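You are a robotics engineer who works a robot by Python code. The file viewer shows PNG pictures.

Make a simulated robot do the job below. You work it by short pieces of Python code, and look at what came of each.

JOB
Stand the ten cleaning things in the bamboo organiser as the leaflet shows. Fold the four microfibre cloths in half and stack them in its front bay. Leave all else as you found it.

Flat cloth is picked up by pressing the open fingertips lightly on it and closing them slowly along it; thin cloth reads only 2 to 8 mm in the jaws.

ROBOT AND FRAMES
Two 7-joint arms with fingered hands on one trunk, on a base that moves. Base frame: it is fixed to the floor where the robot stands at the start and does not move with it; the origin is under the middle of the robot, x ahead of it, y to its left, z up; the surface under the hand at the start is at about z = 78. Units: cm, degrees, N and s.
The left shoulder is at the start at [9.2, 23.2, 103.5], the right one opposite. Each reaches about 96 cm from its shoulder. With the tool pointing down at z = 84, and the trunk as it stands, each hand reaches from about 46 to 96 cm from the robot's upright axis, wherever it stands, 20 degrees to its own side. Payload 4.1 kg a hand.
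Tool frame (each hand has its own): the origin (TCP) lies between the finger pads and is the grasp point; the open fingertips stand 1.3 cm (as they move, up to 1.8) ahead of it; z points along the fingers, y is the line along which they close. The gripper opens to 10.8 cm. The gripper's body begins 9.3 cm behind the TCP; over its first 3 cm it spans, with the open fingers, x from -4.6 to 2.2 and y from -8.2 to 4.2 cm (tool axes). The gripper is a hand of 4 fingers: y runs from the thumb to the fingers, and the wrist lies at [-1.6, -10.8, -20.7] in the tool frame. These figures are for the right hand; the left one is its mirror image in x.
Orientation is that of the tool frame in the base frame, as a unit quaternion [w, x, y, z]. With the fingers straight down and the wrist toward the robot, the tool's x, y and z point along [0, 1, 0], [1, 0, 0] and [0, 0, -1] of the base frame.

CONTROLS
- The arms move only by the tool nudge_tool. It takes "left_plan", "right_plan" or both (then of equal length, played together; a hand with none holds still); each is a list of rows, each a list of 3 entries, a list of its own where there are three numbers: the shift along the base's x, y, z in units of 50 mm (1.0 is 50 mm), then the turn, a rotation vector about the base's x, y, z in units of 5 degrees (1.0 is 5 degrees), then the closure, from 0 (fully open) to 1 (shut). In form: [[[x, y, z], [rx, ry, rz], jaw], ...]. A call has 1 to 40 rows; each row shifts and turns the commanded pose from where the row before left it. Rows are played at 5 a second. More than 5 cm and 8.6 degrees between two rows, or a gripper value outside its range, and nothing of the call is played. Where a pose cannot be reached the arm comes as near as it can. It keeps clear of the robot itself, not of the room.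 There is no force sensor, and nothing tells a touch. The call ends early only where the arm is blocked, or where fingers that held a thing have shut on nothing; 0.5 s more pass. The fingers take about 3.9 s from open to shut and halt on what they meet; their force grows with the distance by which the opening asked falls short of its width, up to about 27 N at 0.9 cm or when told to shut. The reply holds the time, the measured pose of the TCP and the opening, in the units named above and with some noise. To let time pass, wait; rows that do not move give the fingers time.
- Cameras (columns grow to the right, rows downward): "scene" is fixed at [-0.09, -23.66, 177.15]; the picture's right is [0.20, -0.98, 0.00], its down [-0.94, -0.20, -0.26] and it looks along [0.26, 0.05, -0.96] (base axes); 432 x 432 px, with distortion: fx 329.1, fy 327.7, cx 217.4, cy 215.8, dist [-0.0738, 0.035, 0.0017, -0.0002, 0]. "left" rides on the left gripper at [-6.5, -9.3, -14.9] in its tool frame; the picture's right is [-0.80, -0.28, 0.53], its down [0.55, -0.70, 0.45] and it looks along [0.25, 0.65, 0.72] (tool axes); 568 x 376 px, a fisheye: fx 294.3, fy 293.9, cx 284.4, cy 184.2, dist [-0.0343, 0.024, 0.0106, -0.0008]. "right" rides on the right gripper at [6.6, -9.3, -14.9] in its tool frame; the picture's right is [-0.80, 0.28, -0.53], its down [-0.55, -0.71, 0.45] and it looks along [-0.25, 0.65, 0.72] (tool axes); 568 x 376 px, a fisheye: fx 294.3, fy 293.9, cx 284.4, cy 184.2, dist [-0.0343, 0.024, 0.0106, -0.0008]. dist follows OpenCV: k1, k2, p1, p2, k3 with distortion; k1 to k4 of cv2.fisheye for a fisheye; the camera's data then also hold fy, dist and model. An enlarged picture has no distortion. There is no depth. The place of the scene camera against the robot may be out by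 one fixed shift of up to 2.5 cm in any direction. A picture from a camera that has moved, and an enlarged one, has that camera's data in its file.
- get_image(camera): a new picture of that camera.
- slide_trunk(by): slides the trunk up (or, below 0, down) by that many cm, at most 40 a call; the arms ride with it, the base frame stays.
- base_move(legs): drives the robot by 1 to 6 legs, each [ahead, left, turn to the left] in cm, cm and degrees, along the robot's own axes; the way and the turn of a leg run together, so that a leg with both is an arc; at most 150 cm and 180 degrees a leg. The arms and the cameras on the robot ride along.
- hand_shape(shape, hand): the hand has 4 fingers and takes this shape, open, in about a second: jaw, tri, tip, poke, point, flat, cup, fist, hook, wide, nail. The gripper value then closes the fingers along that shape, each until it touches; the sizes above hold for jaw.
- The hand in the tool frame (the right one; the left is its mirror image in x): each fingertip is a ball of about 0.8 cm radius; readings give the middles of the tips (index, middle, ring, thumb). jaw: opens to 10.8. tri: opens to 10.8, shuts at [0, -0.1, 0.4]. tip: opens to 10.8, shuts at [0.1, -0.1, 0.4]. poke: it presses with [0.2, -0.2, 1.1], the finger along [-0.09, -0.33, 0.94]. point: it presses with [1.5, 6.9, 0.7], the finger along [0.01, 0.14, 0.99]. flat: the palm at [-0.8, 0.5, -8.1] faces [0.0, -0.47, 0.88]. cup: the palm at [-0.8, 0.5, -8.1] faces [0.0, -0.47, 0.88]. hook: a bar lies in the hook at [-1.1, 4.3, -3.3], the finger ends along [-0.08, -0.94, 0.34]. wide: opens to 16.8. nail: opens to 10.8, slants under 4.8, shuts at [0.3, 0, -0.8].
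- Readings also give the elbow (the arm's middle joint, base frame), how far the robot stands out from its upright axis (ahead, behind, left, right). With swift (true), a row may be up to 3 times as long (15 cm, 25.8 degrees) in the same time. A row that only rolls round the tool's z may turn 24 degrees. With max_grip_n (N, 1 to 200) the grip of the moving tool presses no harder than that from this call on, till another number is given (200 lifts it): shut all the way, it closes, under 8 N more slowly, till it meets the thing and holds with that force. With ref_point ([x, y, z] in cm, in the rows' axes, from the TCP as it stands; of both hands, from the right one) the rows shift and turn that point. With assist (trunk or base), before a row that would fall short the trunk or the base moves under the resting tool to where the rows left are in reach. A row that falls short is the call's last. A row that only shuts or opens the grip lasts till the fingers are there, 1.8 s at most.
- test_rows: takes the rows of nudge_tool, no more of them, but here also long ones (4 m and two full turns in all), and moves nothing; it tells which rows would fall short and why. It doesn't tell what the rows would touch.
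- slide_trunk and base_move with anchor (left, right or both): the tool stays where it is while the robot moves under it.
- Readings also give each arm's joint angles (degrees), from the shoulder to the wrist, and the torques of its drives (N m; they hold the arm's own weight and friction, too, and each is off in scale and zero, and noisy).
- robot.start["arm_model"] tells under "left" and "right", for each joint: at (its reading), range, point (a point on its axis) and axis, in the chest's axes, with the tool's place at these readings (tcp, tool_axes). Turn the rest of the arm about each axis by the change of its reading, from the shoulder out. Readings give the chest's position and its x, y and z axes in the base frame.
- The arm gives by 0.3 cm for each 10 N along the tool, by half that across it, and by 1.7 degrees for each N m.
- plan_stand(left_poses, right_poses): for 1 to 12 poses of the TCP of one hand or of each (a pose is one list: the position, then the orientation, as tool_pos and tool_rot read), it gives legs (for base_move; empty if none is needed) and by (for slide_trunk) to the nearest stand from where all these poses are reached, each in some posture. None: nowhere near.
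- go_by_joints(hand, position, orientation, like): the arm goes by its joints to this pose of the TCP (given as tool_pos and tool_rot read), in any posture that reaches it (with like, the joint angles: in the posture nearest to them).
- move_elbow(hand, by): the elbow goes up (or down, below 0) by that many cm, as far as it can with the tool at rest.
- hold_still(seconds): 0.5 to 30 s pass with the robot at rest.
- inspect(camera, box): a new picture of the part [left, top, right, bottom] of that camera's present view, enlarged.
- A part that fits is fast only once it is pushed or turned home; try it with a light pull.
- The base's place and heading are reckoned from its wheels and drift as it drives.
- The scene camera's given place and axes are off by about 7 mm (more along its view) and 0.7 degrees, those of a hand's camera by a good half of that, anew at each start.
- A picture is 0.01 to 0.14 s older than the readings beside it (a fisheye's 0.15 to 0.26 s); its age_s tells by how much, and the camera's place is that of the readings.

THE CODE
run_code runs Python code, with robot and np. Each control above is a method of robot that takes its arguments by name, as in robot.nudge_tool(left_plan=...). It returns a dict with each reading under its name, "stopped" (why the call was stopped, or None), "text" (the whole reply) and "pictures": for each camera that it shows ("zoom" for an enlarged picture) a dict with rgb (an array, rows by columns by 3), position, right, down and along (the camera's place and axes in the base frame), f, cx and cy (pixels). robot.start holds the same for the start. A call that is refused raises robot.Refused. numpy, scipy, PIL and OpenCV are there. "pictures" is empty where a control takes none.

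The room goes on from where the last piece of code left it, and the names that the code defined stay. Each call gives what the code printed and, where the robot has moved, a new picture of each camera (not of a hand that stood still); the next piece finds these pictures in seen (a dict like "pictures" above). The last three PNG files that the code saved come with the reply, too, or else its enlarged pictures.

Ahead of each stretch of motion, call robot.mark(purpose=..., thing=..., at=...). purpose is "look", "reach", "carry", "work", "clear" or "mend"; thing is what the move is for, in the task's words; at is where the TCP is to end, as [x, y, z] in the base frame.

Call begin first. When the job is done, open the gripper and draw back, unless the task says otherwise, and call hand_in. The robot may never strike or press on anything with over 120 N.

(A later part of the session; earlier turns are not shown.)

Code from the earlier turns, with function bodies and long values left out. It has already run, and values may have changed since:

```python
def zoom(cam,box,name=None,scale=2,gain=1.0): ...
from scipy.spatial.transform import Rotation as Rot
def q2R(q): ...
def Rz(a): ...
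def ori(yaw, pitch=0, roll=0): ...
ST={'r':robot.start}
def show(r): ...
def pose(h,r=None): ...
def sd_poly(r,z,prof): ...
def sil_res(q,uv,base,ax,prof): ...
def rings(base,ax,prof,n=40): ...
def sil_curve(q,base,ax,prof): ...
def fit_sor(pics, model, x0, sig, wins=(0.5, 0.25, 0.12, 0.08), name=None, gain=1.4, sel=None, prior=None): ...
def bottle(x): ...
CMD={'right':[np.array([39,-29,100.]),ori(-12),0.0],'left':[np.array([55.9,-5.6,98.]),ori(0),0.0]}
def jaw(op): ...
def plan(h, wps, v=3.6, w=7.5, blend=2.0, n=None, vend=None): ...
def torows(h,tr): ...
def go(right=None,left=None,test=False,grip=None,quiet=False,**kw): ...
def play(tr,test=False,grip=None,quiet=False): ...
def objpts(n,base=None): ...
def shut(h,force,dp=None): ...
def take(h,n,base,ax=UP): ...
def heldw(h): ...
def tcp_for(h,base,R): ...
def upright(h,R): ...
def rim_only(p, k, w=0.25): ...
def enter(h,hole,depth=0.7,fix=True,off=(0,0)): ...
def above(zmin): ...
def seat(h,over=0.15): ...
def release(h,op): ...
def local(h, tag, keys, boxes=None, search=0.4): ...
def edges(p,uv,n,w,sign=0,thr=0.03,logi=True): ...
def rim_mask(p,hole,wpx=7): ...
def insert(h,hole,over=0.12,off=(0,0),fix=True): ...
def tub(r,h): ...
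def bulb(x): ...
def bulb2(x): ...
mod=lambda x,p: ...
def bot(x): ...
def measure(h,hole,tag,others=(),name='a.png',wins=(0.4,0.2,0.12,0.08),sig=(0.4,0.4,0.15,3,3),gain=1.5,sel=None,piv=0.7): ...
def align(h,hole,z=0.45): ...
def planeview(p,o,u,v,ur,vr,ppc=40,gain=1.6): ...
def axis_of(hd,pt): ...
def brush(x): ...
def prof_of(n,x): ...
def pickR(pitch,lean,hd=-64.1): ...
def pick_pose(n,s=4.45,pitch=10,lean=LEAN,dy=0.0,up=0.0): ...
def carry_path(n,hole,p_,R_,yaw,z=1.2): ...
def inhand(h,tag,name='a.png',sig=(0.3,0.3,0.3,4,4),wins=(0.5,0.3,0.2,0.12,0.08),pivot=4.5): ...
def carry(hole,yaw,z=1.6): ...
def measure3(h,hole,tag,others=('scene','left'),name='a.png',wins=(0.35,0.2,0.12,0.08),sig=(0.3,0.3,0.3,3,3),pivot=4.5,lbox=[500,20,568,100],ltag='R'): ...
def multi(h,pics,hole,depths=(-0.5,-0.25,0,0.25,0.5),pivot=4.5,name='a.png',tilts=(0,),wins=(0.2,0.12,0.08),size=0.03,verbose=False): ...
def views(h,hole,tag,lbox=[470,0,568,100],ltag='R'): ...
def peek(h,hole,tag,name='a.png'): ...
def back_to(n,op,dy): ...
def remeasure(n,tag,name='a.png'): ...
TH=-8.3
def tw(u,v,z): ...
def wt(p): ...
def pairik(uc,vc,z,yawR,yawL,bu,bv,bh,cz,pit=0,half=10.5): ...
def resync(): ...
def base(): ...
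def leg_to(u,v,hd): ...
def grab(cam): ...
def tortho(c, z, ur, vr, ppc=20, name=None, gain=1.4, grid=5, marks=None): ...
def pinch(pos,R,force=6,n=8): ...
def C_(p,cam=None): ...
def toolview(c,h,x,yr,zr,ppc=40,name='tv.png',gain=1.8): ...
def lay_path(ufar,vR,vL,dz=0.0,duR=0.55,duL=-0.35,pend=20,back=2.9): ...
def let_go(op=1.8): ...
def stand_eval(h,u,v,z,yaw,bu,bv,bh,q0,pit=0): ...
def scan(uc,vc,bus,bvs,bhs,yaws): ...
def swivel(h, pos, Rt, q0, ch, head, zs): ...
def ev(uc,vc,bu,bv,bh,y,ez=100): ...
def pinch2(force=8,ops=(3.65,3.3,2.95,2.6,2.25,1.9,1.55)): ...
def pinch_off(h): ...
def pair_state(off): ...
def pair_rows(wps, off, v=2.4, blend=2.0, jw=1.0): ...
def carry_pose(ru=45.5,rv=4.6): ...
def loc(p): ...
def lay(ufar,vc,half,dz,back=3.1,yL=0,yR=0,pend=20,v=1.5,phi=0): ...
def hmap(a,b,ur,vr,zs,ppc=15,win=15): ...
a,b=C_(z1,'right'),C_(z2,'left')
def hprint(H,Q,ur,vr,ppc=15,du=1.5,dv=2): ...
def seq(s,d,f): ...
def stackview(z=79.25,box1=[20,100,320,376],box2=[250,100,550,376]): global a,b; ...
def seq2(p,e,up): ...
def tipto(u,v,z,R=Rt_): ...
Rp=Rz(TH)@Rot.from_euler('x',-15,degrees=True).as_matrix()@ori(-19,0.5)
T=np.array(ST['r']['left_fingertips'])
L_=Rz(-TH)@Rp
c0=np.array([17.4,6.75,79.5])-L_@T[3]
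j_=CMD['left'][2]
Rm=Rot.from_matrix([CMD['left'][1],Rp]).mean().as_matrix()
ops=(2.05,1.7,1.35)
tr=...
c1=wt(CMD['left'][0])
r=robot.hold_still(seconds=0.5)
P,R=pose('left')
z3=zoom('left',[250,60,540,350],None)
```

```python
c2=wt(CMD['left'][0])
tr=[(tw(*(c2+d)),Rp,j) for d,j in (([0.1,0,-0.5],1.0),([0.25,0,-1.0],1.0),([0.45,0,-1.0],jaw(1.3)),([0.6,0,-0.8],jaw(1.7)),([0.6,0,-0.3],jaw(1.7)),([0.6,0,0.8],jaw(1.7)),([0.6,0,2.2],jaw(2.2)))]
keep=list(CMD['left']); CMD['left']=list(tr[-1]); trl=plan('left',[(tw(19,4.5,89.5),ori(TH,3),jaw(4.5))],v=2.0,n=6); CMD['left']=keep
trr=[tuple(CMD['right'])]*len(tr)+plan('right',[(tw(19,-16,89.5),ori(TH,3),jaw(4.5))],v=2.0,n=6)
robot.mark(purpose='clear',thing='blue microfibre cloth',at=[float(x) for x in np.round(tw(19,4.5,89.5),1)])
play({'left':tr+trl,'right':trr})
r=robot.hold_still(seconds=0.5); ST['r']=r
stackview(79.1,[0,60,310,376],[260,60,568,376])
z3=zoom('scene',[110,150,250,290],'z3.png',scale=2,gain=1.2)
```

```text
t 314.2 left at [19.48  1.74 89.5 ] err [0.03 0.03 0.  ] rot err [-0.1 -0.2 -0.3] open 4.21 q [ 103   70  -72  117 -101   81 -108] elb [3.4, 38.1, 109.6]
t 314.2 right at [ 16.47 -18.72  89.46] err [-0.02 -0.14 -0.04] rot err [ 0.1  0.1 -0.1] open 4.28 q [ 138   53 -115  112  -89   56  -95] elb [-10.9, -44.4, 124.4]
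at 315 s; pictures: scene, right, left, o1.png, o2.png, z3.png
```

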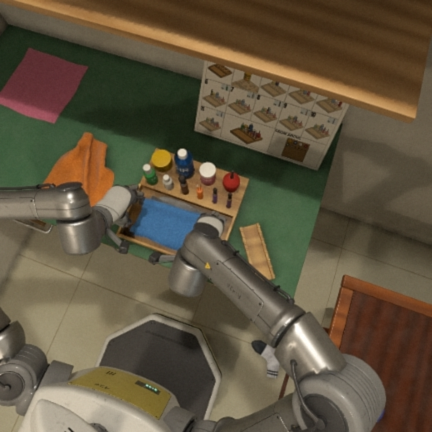

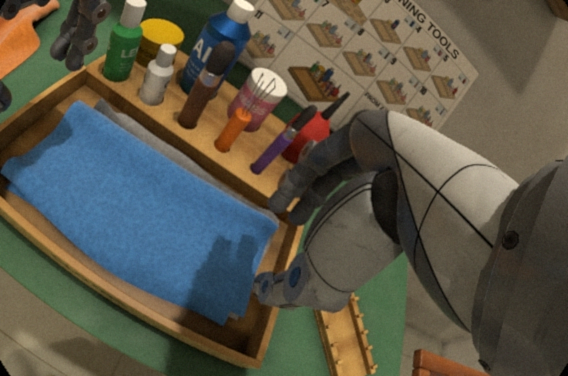

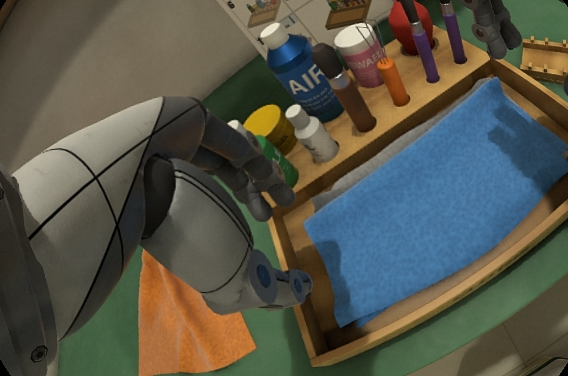

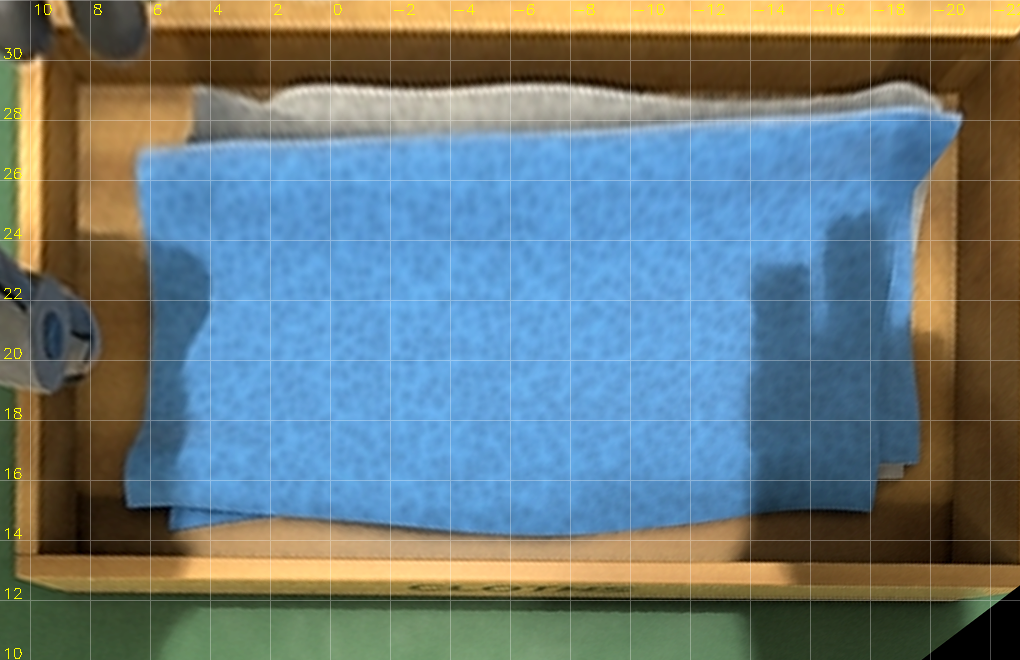

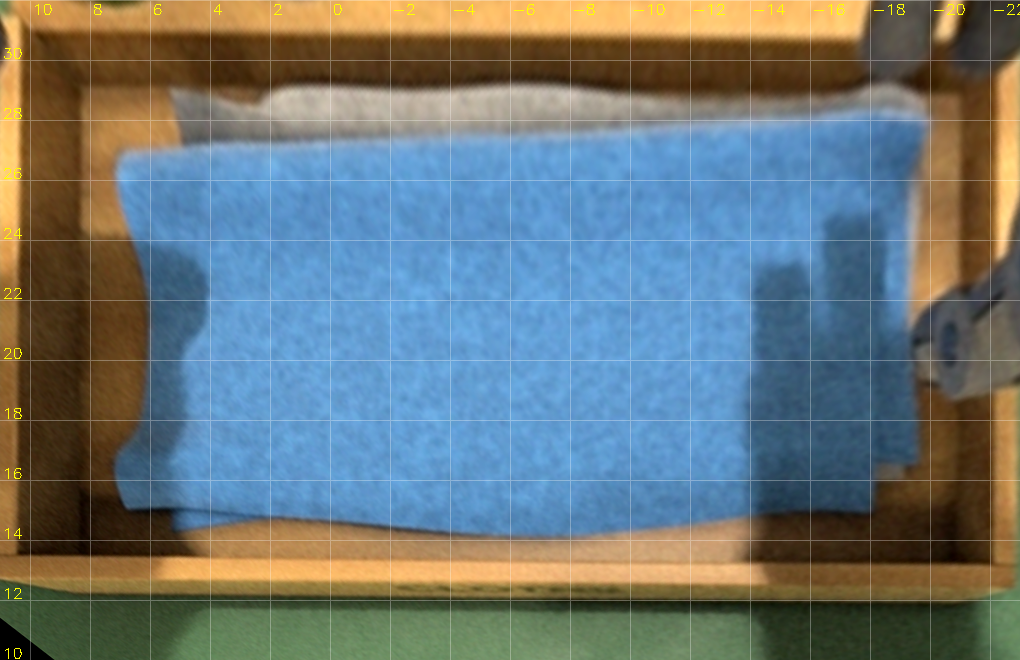

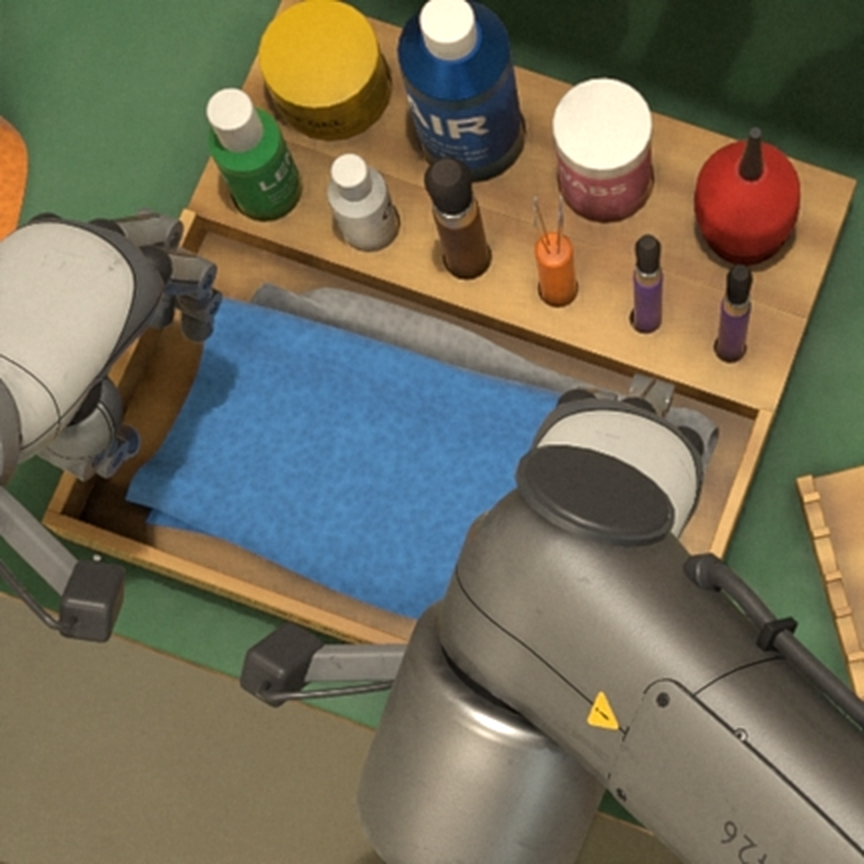

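```python
r=ST['r']; qL0=np.array(r['left_joint angles']); qR0=np.array(r['right_joint angles'])
for st in ((-17,16,14),(-18,17,15),(-18,18,13),(-17,17,12)):
    print(st,[ev(53.9,58.4,*st,y,98) for y in (12,16)])
def legs_to(stands):
    x,y,h=base(); out=[]
    for u,v,hd in stands:
        t=tw(u,v,0); d=Rz(-h)@(t-np.array([x,y,0])); dt=TH+hd-h; a=np.radians(dt)/2
        b=Rz(-dt/2)@d*(a/np.sin(a) if abs(a)>1e-6 else 1)
        out.append([round(float(b[0]),2),round(float(b[1]),2),round(float(dt),2)]); x,y,h=t[0],t[1],TH+hd
    return out
def ride(legs,pts):
    x,y,h=base(); p=np.array([x,y,0.]); rel={k:Rz(-h)@(np.array(v)-p) for k,v in pts.items()}
    for L in legs:
        for i in range(40):
            p=p+Rz(h+L[2]/80)@np.array([L[0],L[1],0])/40; h+=L[2]/40
            if i%8==7: print({k:np.round(wt(p+Rz(h)@v),1).tolist() for k,v in rel.items()})
lg=legs_to([(-33,6,10),(-17.5,17,13)]); print(lg)
ride(lg,{'R':r['right_tool_pos'],'L':r['left_tool_pos'],'Lel':r['left_elbow'],'Rel':r['right_elbow']})
```

```text
(-17, 16, 14) [(5, np.float64(80.3), 0.0, 32, np.float64(0.0)), (11, np.float64(80.3), 0.0, 32, np.float64(0.0))]
(-18, 17, 15) [(5, np.float64(80.3), 0.0, 35, np.float64(0.0)), (11, np.float64(79.3), 0.0, 35, np.float64(0.0))]
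(-18, 18, 13) [(8, np.float64(81.3), 0.0, 33, np.float64(0.0)), (14, np.float64(80.3), 0.0, 33, np.float64(0.0))]
(-17, 17, 12) [(8, np.float64(81.3), 0.0, 31, np.float64(0.0)), (14, np.float64(81.3), 0.0, 31, np.float64(0.0))]
[[4.11, 16.2, 9.6], [17.38, 7.69, 3.0]]
{'R': [19.9, -11.0, 89.5], 'L': [19.2, 9.6, 89.5], 'Lel': [-3.0, 42.5, 109.6], 'Rel': [-2.5, -41.1, 124.4]}
{'R': [20.6, -5.9, 89.5], 'L': [19.3, 14.7, 89.5], 'Lel': [-4.1, 46.9, 109.6], 'Rel': [-0.7, -36.7, 124.4]}
{'R': [21.2, -0.8, 89.5], 'L': [19.1, 19.8, 89.5], 'Lel': [-5.3, 51.1, 109.6], 'Rel': [0.9, -32.3, 124.4]}
{'R': [21.6, 4.4, 89.5], 'L': [18.8, 24.9, 89.5], 'Lel': [-6.6, 55.4, 109.6], 'Rel': [2.3, -27.8, 124.4]}
{'R': [21.8, 9.6, 89.5], 'L': [18.4, 29.9, 89.5], 'Lel': [-8.1, 59.6, 109.6], 'Rel': [3.6, -23.2, 124.4]}
{'R': [24.9, 12.3, 89.5], 'L': [21.3, 32.6, 89.5], 'Lel': [-5.5, 62.0, 109.6], 'Rel': [7.1, -20.7, 124.4]}
{'R': [28.0, 15.0, 89.5], 'L': [24.1, 35.3, 89.5], 'Lel': [-3.0, 64.4, 109.6], 'Rel': [10.5, -18.2, 124.4]}
{'R': [31.0, 17.8, 89.5], 'L': [27.0, 38.0, 89.5], 'Lel': [-0.4, 66.8, 109.6], 'Rel': [13.9, -15.6, 124.4]}
{'R': [34.1, 20.6, 89.5], 'L': [29.8, 40.8, 89.5], 'Lel': [2.1, 69.3, 109.6], 'Rel': [17.3, -12.9, 124.4]}
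{'R': [37.0, 23.4, 89.5], 'L': [32.6, 43.6, 89.5], 'Lel': [4.6, 71.8, 109.6], 'Rel': [20.6, -10.3, 124.4]}
at 315 s; pictures: none, as the robot has not moved
```

```python
robot.mark(purpose='reach',thing='pink microfibre cloth',at=[float(x) for x in np.round(tw(53.2,48.3,79.2),1)])
r=robot.base_move(legs=legs_to([(-32.5,7,10),(-17.5,17.5,13)])); ST['r']=r
show(r); resync()
print(wt(np.r_[base()[:2],0]),base()[2]-TH,wt(CMD['left'][0]),wt(CMD['right'][0]))
z1=zoom('right',[60,0,330,200],None); z2=zoom('left',[170,30,420,260],None)
_=tortho(C_(z2,'left'),78.2,(36,72),(42,88),20,'o1.png',1.7)
_=tortho(C_(z1,'right'),78.2,(36,72),(42,88),20,'o2.png',1.7)
```

```text
t 317.8 stopped None base [-14.89, 19.44, 4.3] chest [-14.46, 19.63, 92.28]
left [38.75, 38.35, 89.44] [0.02, 0.684, 0.729, 0.019] open 4.21 tri q [102.7, 69.8, -71.8, 117.1, -101.3, 81.1, -108.1] elbow [15.3, 70.5, 109.6]
right [40.14, 17.81, 89.43] [0.016, 0.682, 0.731, 0.018] open 4.28 tri q [138.5, 53.1, -115.1, 112.0, -88.5, 56.0, -94.9] elbow [18.8, -13.1, 124.4]
[-17.54  17.09   0.  ] 12.600000000000001 [32.81 43.54 89.44] [37.15 23.42 89.43]
at 318 s; pictures: scene, right, left, o1.png, o2.png
```

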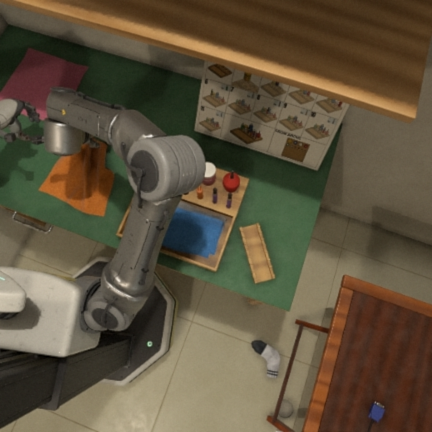

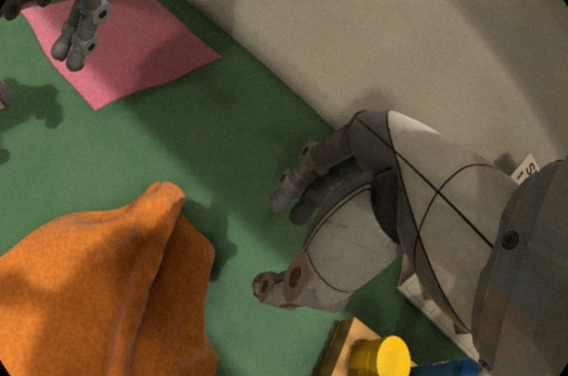

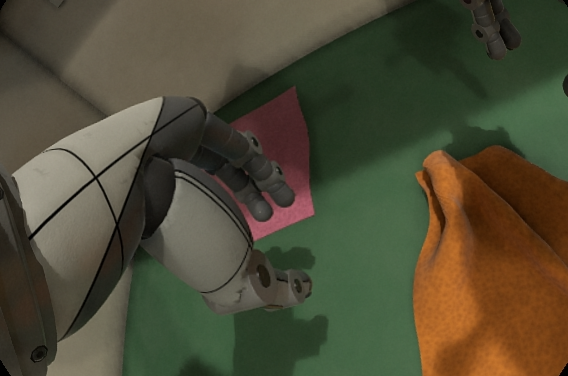

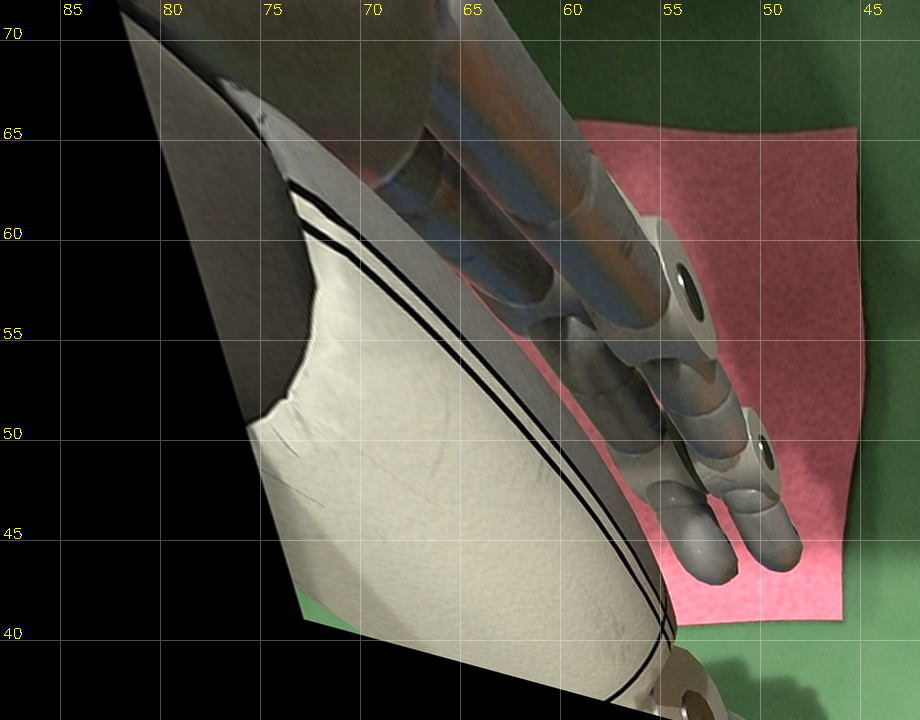

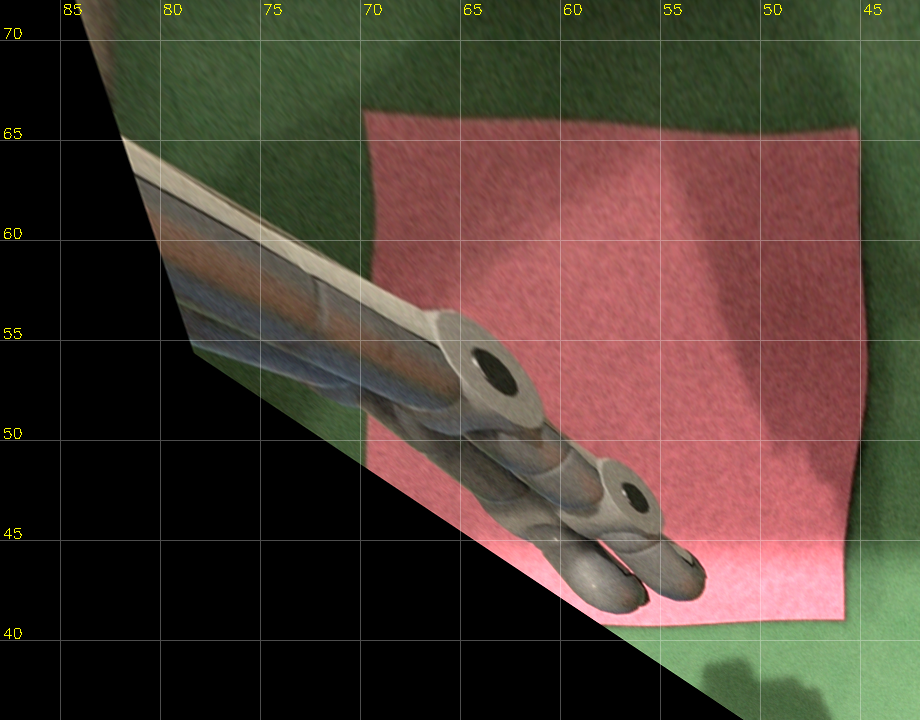

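```python
gR=(53.25,46.9); gL=(53.95,67.15)
RR=ori(TH-1,1.2); RL=ori(TH+12,1.3)
WR=[(tw(gR[0]-1.5,gR[1]-2,85.5),RR,jaw(4)),(tw(*gR,82),None,None),(tw(*gR,79.0),None,None)]
WL=[(tw(gL[0]-1.7,gL[1]-2,85.5),RL,jaw(4)),(tw(*gL,82),None,None),(tw(*gL,79.0),None,None)]
robot.mark(purpose='reach',thing='pink microfibre cloth',at=[float(x) for x in np.round(tw(*gR,79.0),1)])
go(right=WR,left=WL,blend=1.5,v=2.8)
r=ST['r']; print(wt(np.array(r['left_elbow'])),wt(np.array(r['right_elbow'])))
errs={h:pose(h)[0][2]-CMD[h][0][2] for h in ('right','left')}; print(errs)
def clothview(ur,vr,gain=1.8,z=78.2):
    global a,b
    z1=zoom('right',[0,20,356,376],None); z2=zoom('left',[212,20,568,376],None); a,b=C_(z1,'right'),C_(z2,'left')
    tortho(b,z,ur,vr,25,'o1.png',gain,grid=2); tortho(a,z,ur,vr,25,'o2.png',gain,grid=2)
if all(0.2<e<0.6 for e in errs.values()):
    robot.mark(purpose='work',thing='pink microfibre cloth',at=[float(x) for x in np.round(tw(*gR,79.0),1)])
    pinch2(11)
    clothview((37,70),(41,75))
```

```text
t 321.2 right at [59.32 38.75 79.41] err [-0.14  0.03  0.41] rot err [ 0.1 -0.3  0.1] open 4.07 q [ 116    9 -113   43  -79   63 -108] elb [29.1, 12.1, 107.5]
t 321.2 left at [62.94 58.64 79.4 ] err [-0.14 -0.02  0.4 ] rot err [ 0.1 -0.2  0.1] open 4.0 q [  83   62  -73   62  -97   57 -159] elb [19.8, 70.1, 99.09]
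[ 9.47 72.22 99.09] [ 27.05  16.17 107.5 ]
{'right': np.float64(0.4099999999999966), 'left': np.float64(0.4000000000000057)}
STOPPED stopped in row 2 (left hand): the held thing left the tool; the commanded pose is now the measured one time: 323.3
left_tool_pos: [63.14, 58.54, 79.45]
left_tool_rot: [0.009, 0.683, 0.73, 0.01]
left_opening: 3.31
left_shape: tri
left_fingertips: [[-0.83, 2.57, 0.51], [0.87, 2.47, 0.4], [2.67, -0.89, -6.01], [0.13, -2.78, 0.41]]
left_joint angles: [83.3, 61.8, -72.7, 62.0, -96.6, 57.1, -159.3]
left_joint torques: [23.7, 9.41, 7.52, -0.92, 0.67, -0.11, 0.06]
left_elbow: [19.9, 70.0, 99.2]
right_tool_
t 323.3 right at [59.35 38.78 79.45] err [-0.11  0.06  0.45] rot err [0.3 0.2 0.1] open 3.1 q [ 116    9 -112   43  -79   63 -109] elb [29.2, 12.0, 107.4]
t 323.3 left at [63.14 58.54 79.45] err [ 0.06 -0.12  0.45] rot err [ 0.  -0.2  0.1] open 3.31 q [  83   62  -73   62  -97   57 -159] elb [19.9, 70.0, 99.2]
Traceback (most recent call last):
  File "code148", line 15, in <module>
    pinch2(11)
    ~~~~~~^^^^
  File "code123", line 10, in pinch2
    play(tr,grip=force)
    ~~~~^^^^^^^^^^^^^^^
  File "code24", line 13, in play
    if r['stopped']: raise RuntimeError('stopped')
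                     ^^^^^^^^^^^^^^^^^^^^^^^^^^^^^
RuntimeError: stopped
at 323 s; pictures: scene, right, left
```

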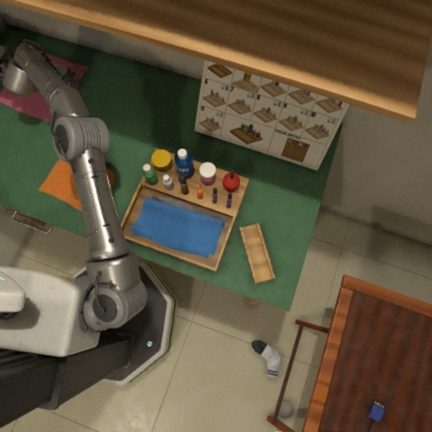

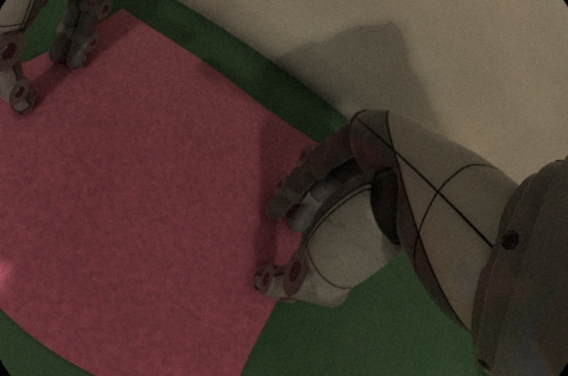

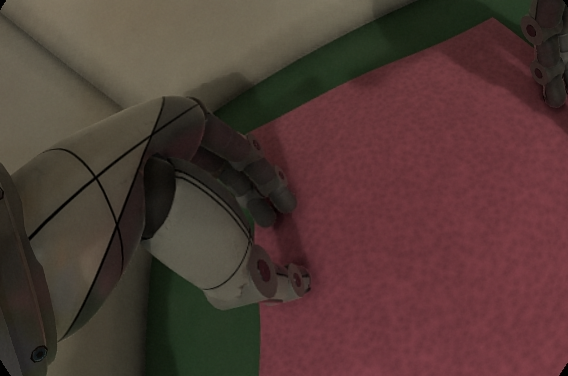

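```python
print(ST['r']['stopped'])
for h in CMD: print(h,np.round(CMD[h][0],2),CMD[h][2],pose(h)[0])
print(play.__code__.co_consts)
import dis,io,contextlib
s=io.StringIO()
with contextlib.redirect_stdout(s): dis.dis(play)
t=s.getvalue(); i=t.find("'STOPPED'"); print(t[i-200:i+5200])
clothview((37,70),(41,75))
```

```text
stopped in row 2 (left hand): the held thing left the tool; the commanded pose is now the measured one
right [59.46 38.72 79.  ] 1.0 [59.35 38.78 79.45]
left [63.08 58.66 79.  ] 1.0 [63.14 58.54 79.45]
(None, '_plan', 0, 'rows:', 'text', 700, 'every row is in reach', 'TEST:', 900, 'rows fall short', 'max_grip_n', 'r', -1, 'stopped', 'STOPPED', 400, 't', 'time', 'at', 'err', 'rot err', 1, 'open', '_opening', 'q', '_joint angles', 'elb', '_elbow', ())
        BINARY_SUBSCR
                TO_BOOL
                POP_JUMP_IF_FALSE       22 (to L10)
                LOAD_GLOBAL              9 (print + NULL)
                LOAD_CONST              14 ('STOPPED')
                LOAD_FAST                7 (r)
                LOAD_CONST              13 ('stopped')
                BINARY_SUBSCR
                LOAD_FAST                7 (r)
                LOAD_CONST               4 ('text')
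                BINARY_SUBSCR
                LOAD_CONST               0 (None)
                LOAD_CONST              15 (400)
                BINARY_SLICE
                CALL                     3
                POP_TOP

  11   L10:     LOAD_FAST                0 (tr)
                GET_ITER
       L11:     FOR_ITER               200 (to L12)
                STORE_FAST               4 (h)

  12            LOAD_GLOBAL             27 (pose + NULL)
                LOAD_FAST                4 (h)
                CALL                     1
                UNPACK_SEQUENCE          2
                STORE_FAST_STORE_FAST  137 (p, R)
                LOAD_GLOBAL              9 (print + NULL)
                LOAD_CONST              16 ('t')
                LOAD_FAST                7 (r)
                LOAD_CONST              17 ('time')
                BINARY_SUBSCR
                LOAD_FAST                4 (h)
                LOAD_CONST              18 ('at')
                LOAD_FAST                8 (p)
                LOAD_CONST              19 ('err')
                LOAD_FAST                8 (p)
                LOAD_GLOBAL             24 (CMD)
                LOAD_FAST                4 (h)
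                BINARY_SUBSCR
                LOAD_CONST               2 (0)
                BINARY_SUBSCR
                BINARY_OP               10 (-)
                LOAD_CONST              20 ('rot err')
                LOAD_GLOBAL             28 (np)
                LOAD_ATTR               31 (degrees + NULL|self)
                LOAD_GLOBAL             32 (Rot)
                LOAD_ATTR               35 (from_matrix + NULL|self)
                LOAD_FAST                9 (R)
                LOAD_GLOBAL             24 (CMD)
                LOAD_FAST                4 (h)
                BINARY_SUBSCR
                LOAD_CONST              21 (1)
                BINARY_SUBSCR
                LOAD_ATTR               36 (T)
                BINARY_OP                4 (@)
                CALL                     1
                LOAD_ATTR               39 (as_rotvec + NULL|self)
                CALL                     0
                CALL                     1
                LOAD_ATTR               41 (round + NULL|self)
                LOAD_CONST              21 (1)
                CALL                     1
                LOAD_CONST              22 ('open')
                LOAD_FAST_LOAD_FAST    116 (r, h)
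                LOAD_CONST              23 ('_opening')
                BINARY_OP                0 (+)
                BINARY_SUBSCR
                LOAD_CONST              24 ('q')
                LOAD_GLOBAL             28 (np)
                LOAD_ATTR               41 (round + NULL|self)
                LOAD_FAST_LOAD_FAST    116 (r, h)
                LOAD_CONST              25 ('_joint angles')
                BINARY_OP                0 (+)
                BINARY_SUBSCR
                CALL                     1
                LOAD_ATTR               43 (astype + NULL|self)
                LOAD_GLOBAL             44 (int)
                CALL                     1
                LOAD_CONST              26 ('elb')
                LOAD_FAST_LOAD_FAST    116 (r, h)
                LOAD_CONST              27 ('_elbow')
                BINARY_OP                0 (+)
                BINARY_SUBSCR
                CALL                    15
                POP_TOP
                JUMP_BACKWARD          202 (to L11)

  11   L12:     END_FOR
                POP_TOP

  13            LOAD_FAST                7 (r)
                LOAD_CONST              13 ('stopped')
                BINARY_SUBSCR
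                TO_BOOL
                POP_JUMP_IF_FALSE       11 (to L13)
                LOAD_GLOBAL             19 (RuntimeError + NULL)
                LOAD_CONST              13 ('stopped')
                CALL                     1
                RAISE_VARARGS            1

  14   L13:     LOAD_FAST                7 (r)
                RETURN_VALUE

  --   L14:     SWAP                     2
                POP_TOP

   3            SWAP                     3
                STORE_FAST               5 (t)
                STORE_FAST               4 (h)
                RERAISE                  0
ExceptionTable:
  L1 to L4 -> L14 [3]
at 323 s; pictures: o1.png, o2.png
```

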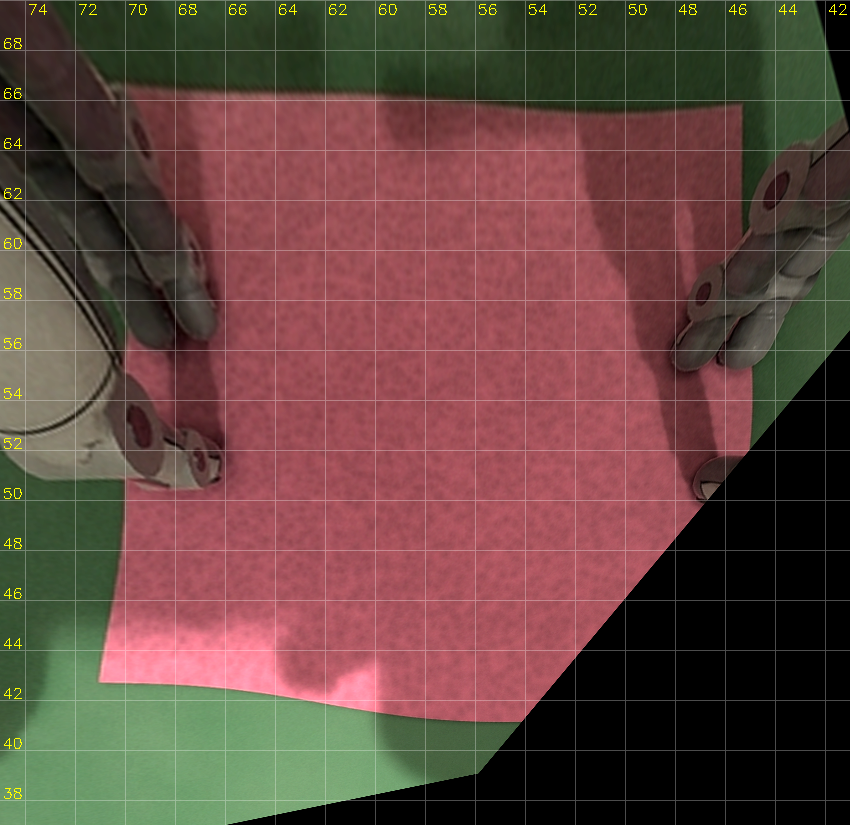

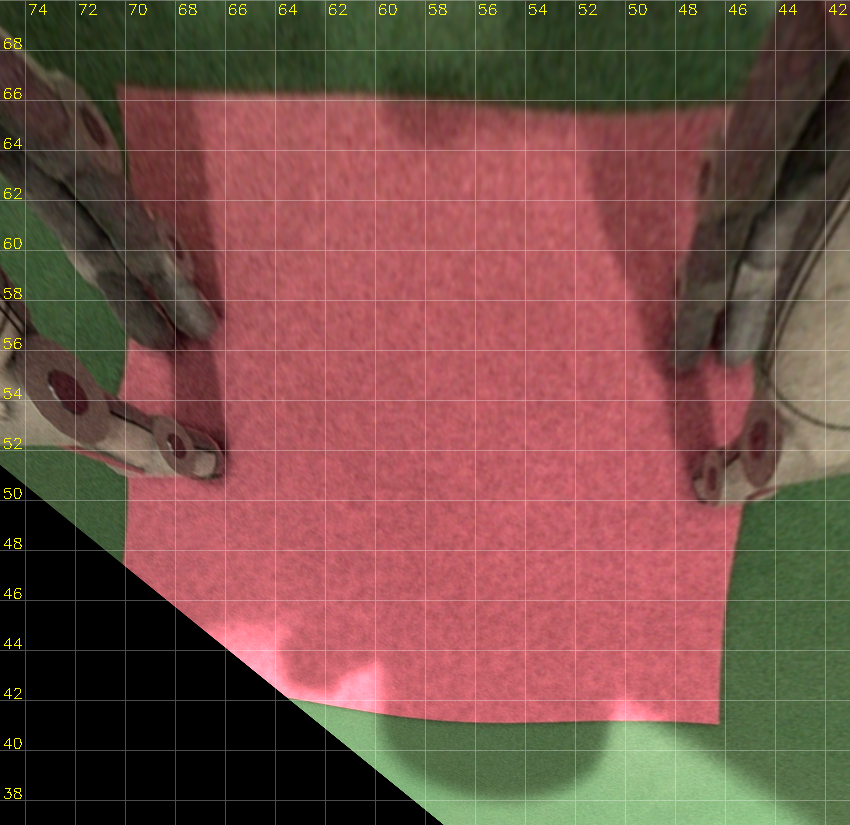

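```python
resync(); CMD['left'][2]=jaw(3.3); CMD['right'][2]=jaw(3.3)
robot.mark(purpose='work',thing='pink microfibre cloth',at=[float(x) for x in np.round(tw(gR[0]+1.4,gR[1],79.1),1)])
p,R,_=CMD['right']
play({'right':[(p+[0,0,0.6],R,jaw(3.8))]*2})
print(pose('right')[0]-CMD['right'][0], ST['r']['right_fingertips'], ST['r']['left_fingertips'])
```

```text
t 324.3 right at [59.38 38.78 79.98] err [ 0.03  0.   -0.07] rot err [-0.2 -0.1  0.1] open 3.91 q [ 116   10 -112   43  -79   64 -109] elb [29.1, 12.0, 107.69]
[ 0.03  0.   -0.07] [[0.92, 2.71, 0.41], [-0.9, 2.69, 0.44], [-2.65, -0.79, -6.02], [-0.25, -2.72, 0.32]] [[-0.96, 2.53, 0.4], [0.9, 2.49, 0.43], [2.67, -0.89, -6.01], [0.18, -2.8, 0.33]]
at 324 s; pictures: scene, right
```

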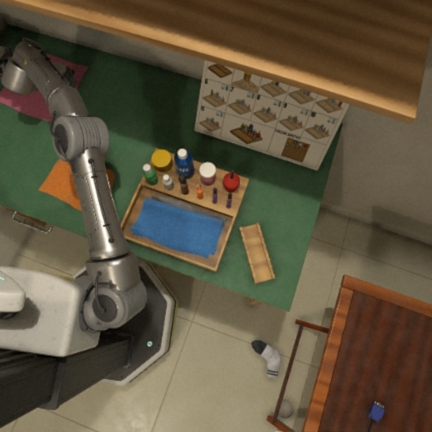

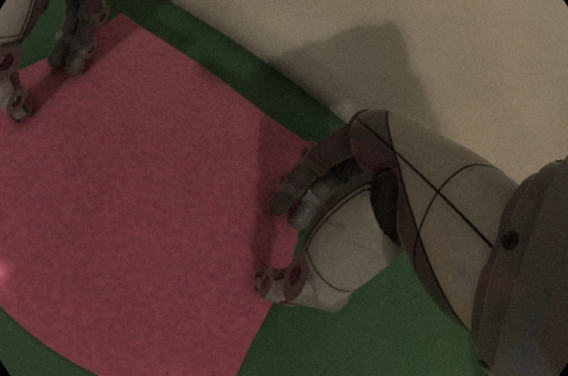

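```python
def pinch3(hs,o0,z=79.1,force=15,tot=None,n=7):
    tr={}
    for h in hs:
        p,R,_=CMD[h]; p=np.array([p[0],p[1],z[h] if isinstance(z,dict) else z]); y=R[:,1].copy(); y[2]=0; y/=np.linalg.norm(y)
        o=o0[h]; T_=tot[h] if tot else o/2-0.2
        ops=np.linspace(o,1.35,n+1)[1:]
        tr[h]=[(p+[0,0,0.3],R,jaw(o)),(p,R,jaw(o)),(p,R,jaw(o))]+[(p+y*(o-k)/2,R,jaw(k)) for k in ops]+[(p+y*T_,R,1.0)]*4
    try: play(tr,grip=force)
    except RuntimeError as e:
        print('!!',e)
        if ST['r']['stopped']: resync()
    for h in tr: print(h,ST['r'][h+'_opening'],ST['r'][h+'_fingertips'])
pinch3(('right','left'),{'right':3.8,'left':3.5},n=6)
clothview((37,70),(41,75))
```

```text
t 327.4 right at [60.9  38.56 79.4 ] err [-0.13  0.05  0.3 ] rot err [ 0.1  0.1 -0.1] open 1.13 q [ 114    8 -112   37  -78   64 -113] elb [29.5, 12.5, 105.9]
t 327.4 left at [64.45 58.61 79.22] err [-0.24 -0.03  0.12] rot err [-0.2 -0.  -0. ] open 1.12 q [  83   59  -72   58  -96   57 -162] elb [21.0, 68.91, 98.7]
right 1.13 [[0.87, 0.17, 0.42], [-0.85, 0.26, 0.4], [-2.65, -0.79, -6.02], [-0.32, -3.24, 0.4]]
left 1.12 [[-0.89, 1.07, 0.31], [0.89, 1.01, 0.32], [2.71, -0.42, -7.16], [-0.22, -0.52, 0.05]]
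at 328 s; pictures: scene, right, left, o1.png, o2.png
```

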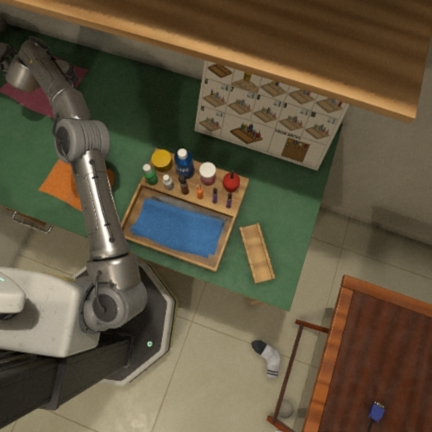

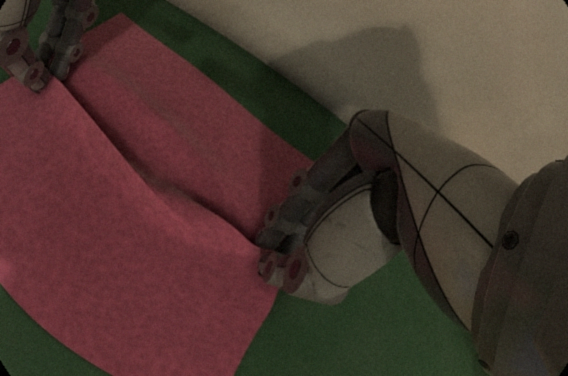

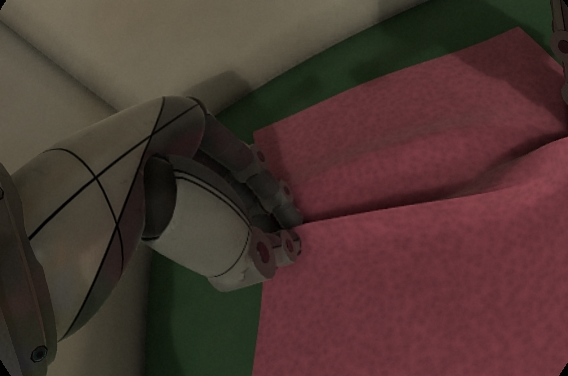

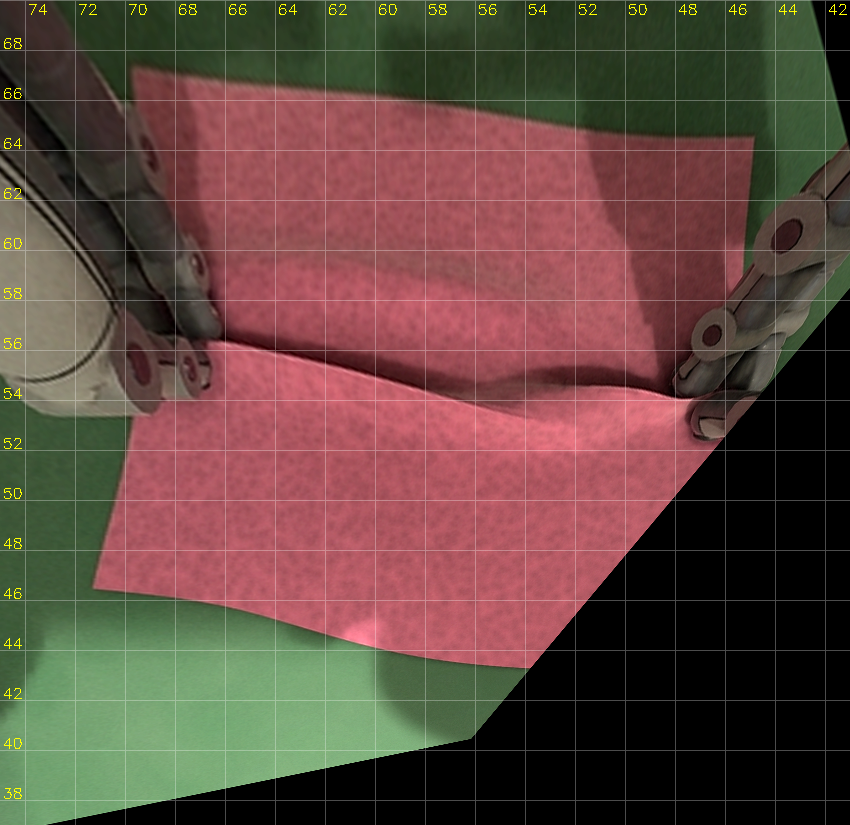

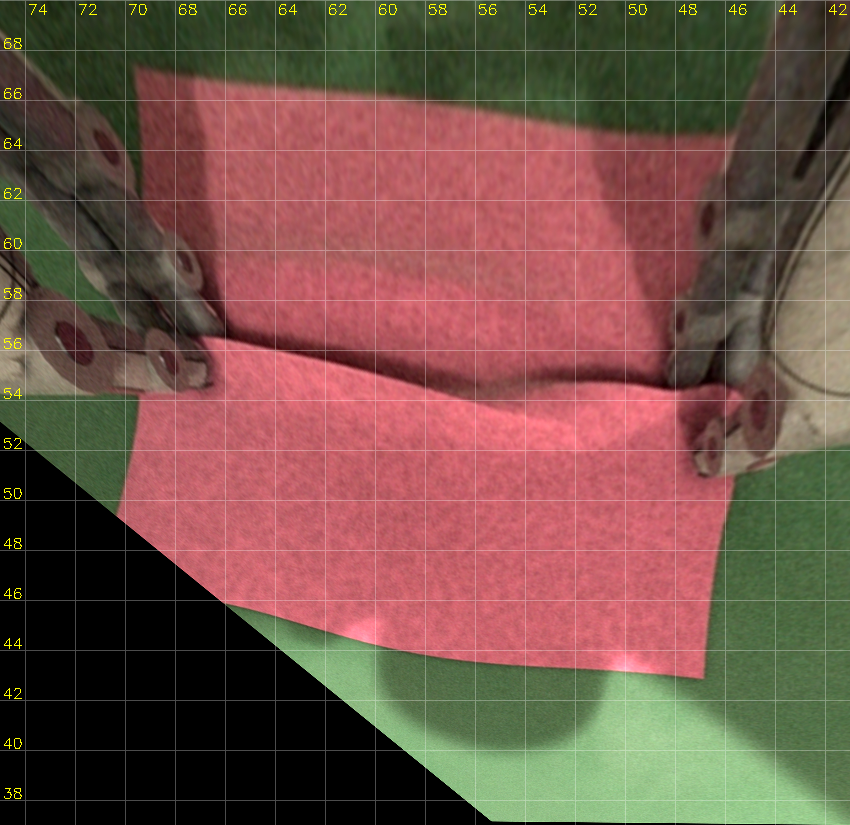

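```python
r=robot.get_image(camera='scene'); 
print([k for k in r.keys()][:8])
for h in ('right','left'):
    if h+'_fingertips' in r:
        P=np.array(r[h+'_tool_pos']); R=q2R(r[h+'_tool_rot']); print(h,r[h+'_opening'],[np.round(wt(P+R@np.array(t)),2) for t in r[h+'_fingertips']])
clothview((37,70),(41,75))
z3=zoom('right',[0,10,130,140],'z3.png',scale=1.5,gain=2.2)
```

```text
['stopped', 'text', 'taken', 'pictures']
at 328 s; pictures: o1.png, o2.png, z3.png
```

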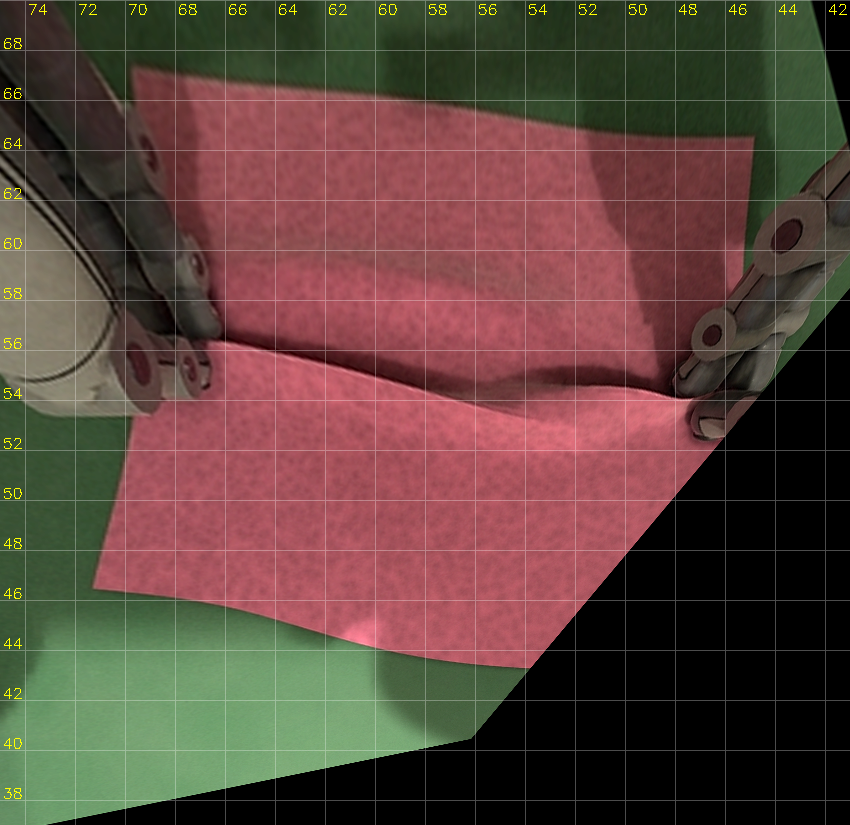

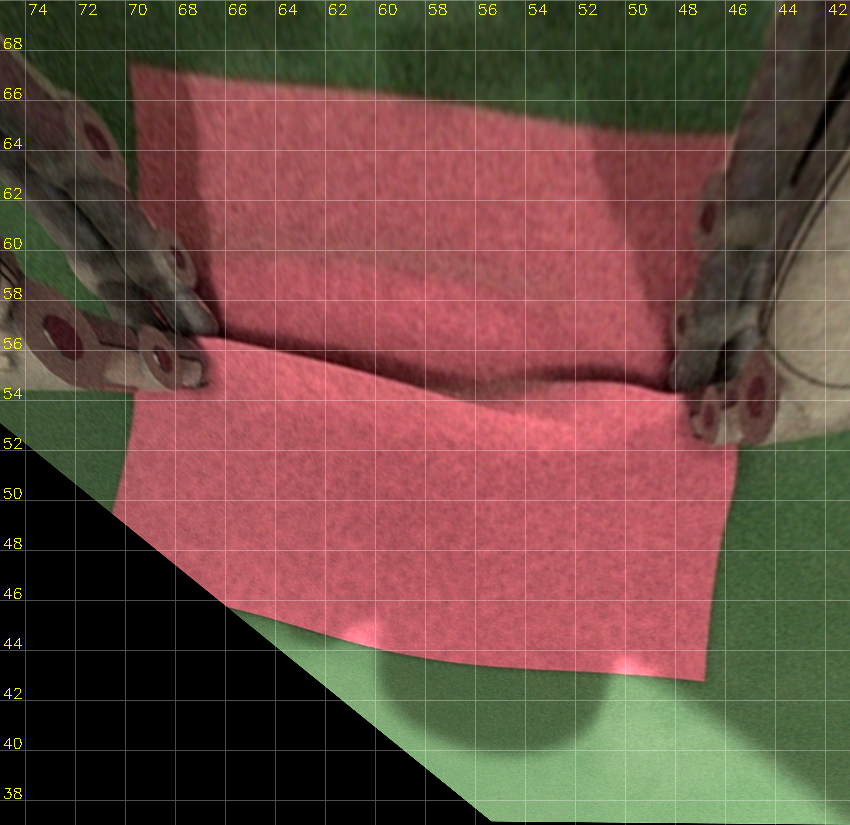

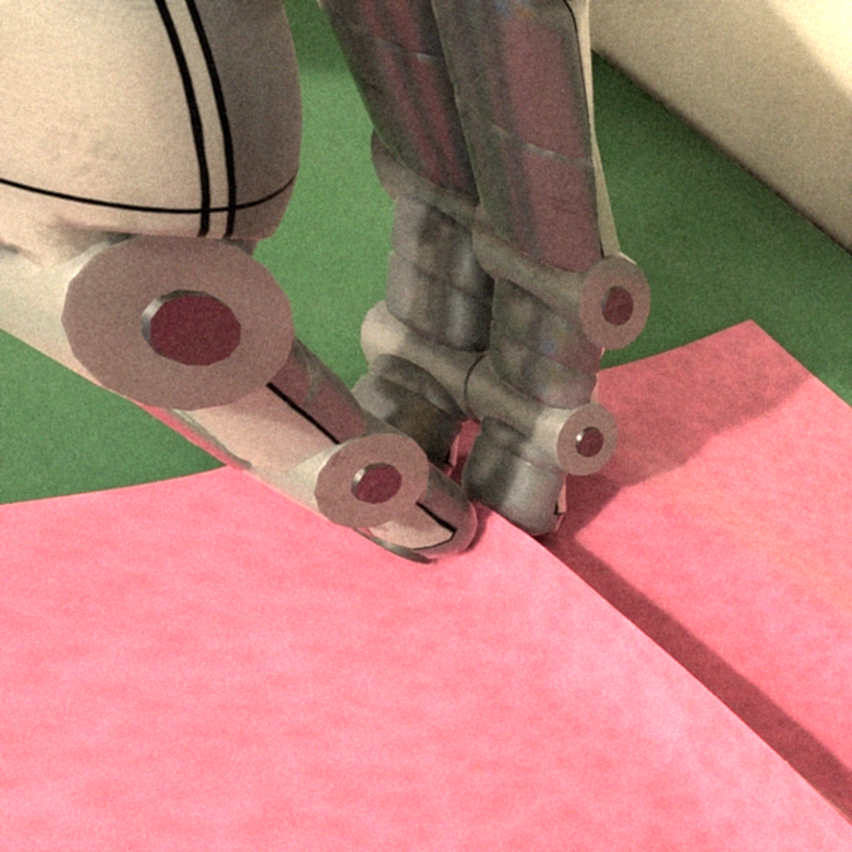

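```python
pl=wt(CMD['left'][0]); print(pl); RL=CMD['left'][1]
robot.mark(purpose='mend',thing='pink microfibre cloth',at=[float(x) for x in np.round(tw(pl[0]-1.5,pl[1]-0.3,81),1)])
path=[((0,0,0.8),1.0),((-0.6,0,1.4),1.0),((-1.5,-0.1,1.6),1.0),((-2.5,-0.2,1.4),1.0),((-3.4,-0.3,1.0),1.0),((-3.9,-0.3,0.7),1.0),((-3.9,-0.3,0.7),jaw(1.5)),((-3.8,-0.3,1.2),jaw(2.0)),((-3.5,-0.3,2.2),jaw(2.6)),((-2.5,-0.3,2.8),jaw(2.6)),((-1.5,-0.3,2.6),jaw(2.6))]
play({'left':[(tw(*(pl+np.array(d))),RL,j) for d,j in path]})
r=robot.hold_still(seconds=0.5); ST['r']=r
print(r['right_opening'],r['right_fingertips'],r['left_fingertips'])
clothview((37,70),(41,75))
z3=zoom('right',[0,10,170,180],'z3.png',scale=1.5,gain=2.2)
```

```text
[55.54 67.37 79.1 ]
t 331.9 left at [63.19 58.63 81.49] err [ 0.03  0.07 -0.21] rot err [0. 0. 0.] open 2.56 q [  85   62  -72   61  -96   59 -160] elb [19.9, 69.8, 100.0]
0.14 [[0.9, -0.39, 0.15], [-0.94, -0.32, 0.17], [-2.67, -0.36, -7.15], [0.01, -1.61, 0.18]] [[-0.93, 2.0, 0.4], [0.83, 2.11, 0.38], [2.67, -0.81, -6.06], [0.16, -2.11, 0.27]]
at 332 s; pictures: scene, left, o1.png, o2.png, z3.png
```

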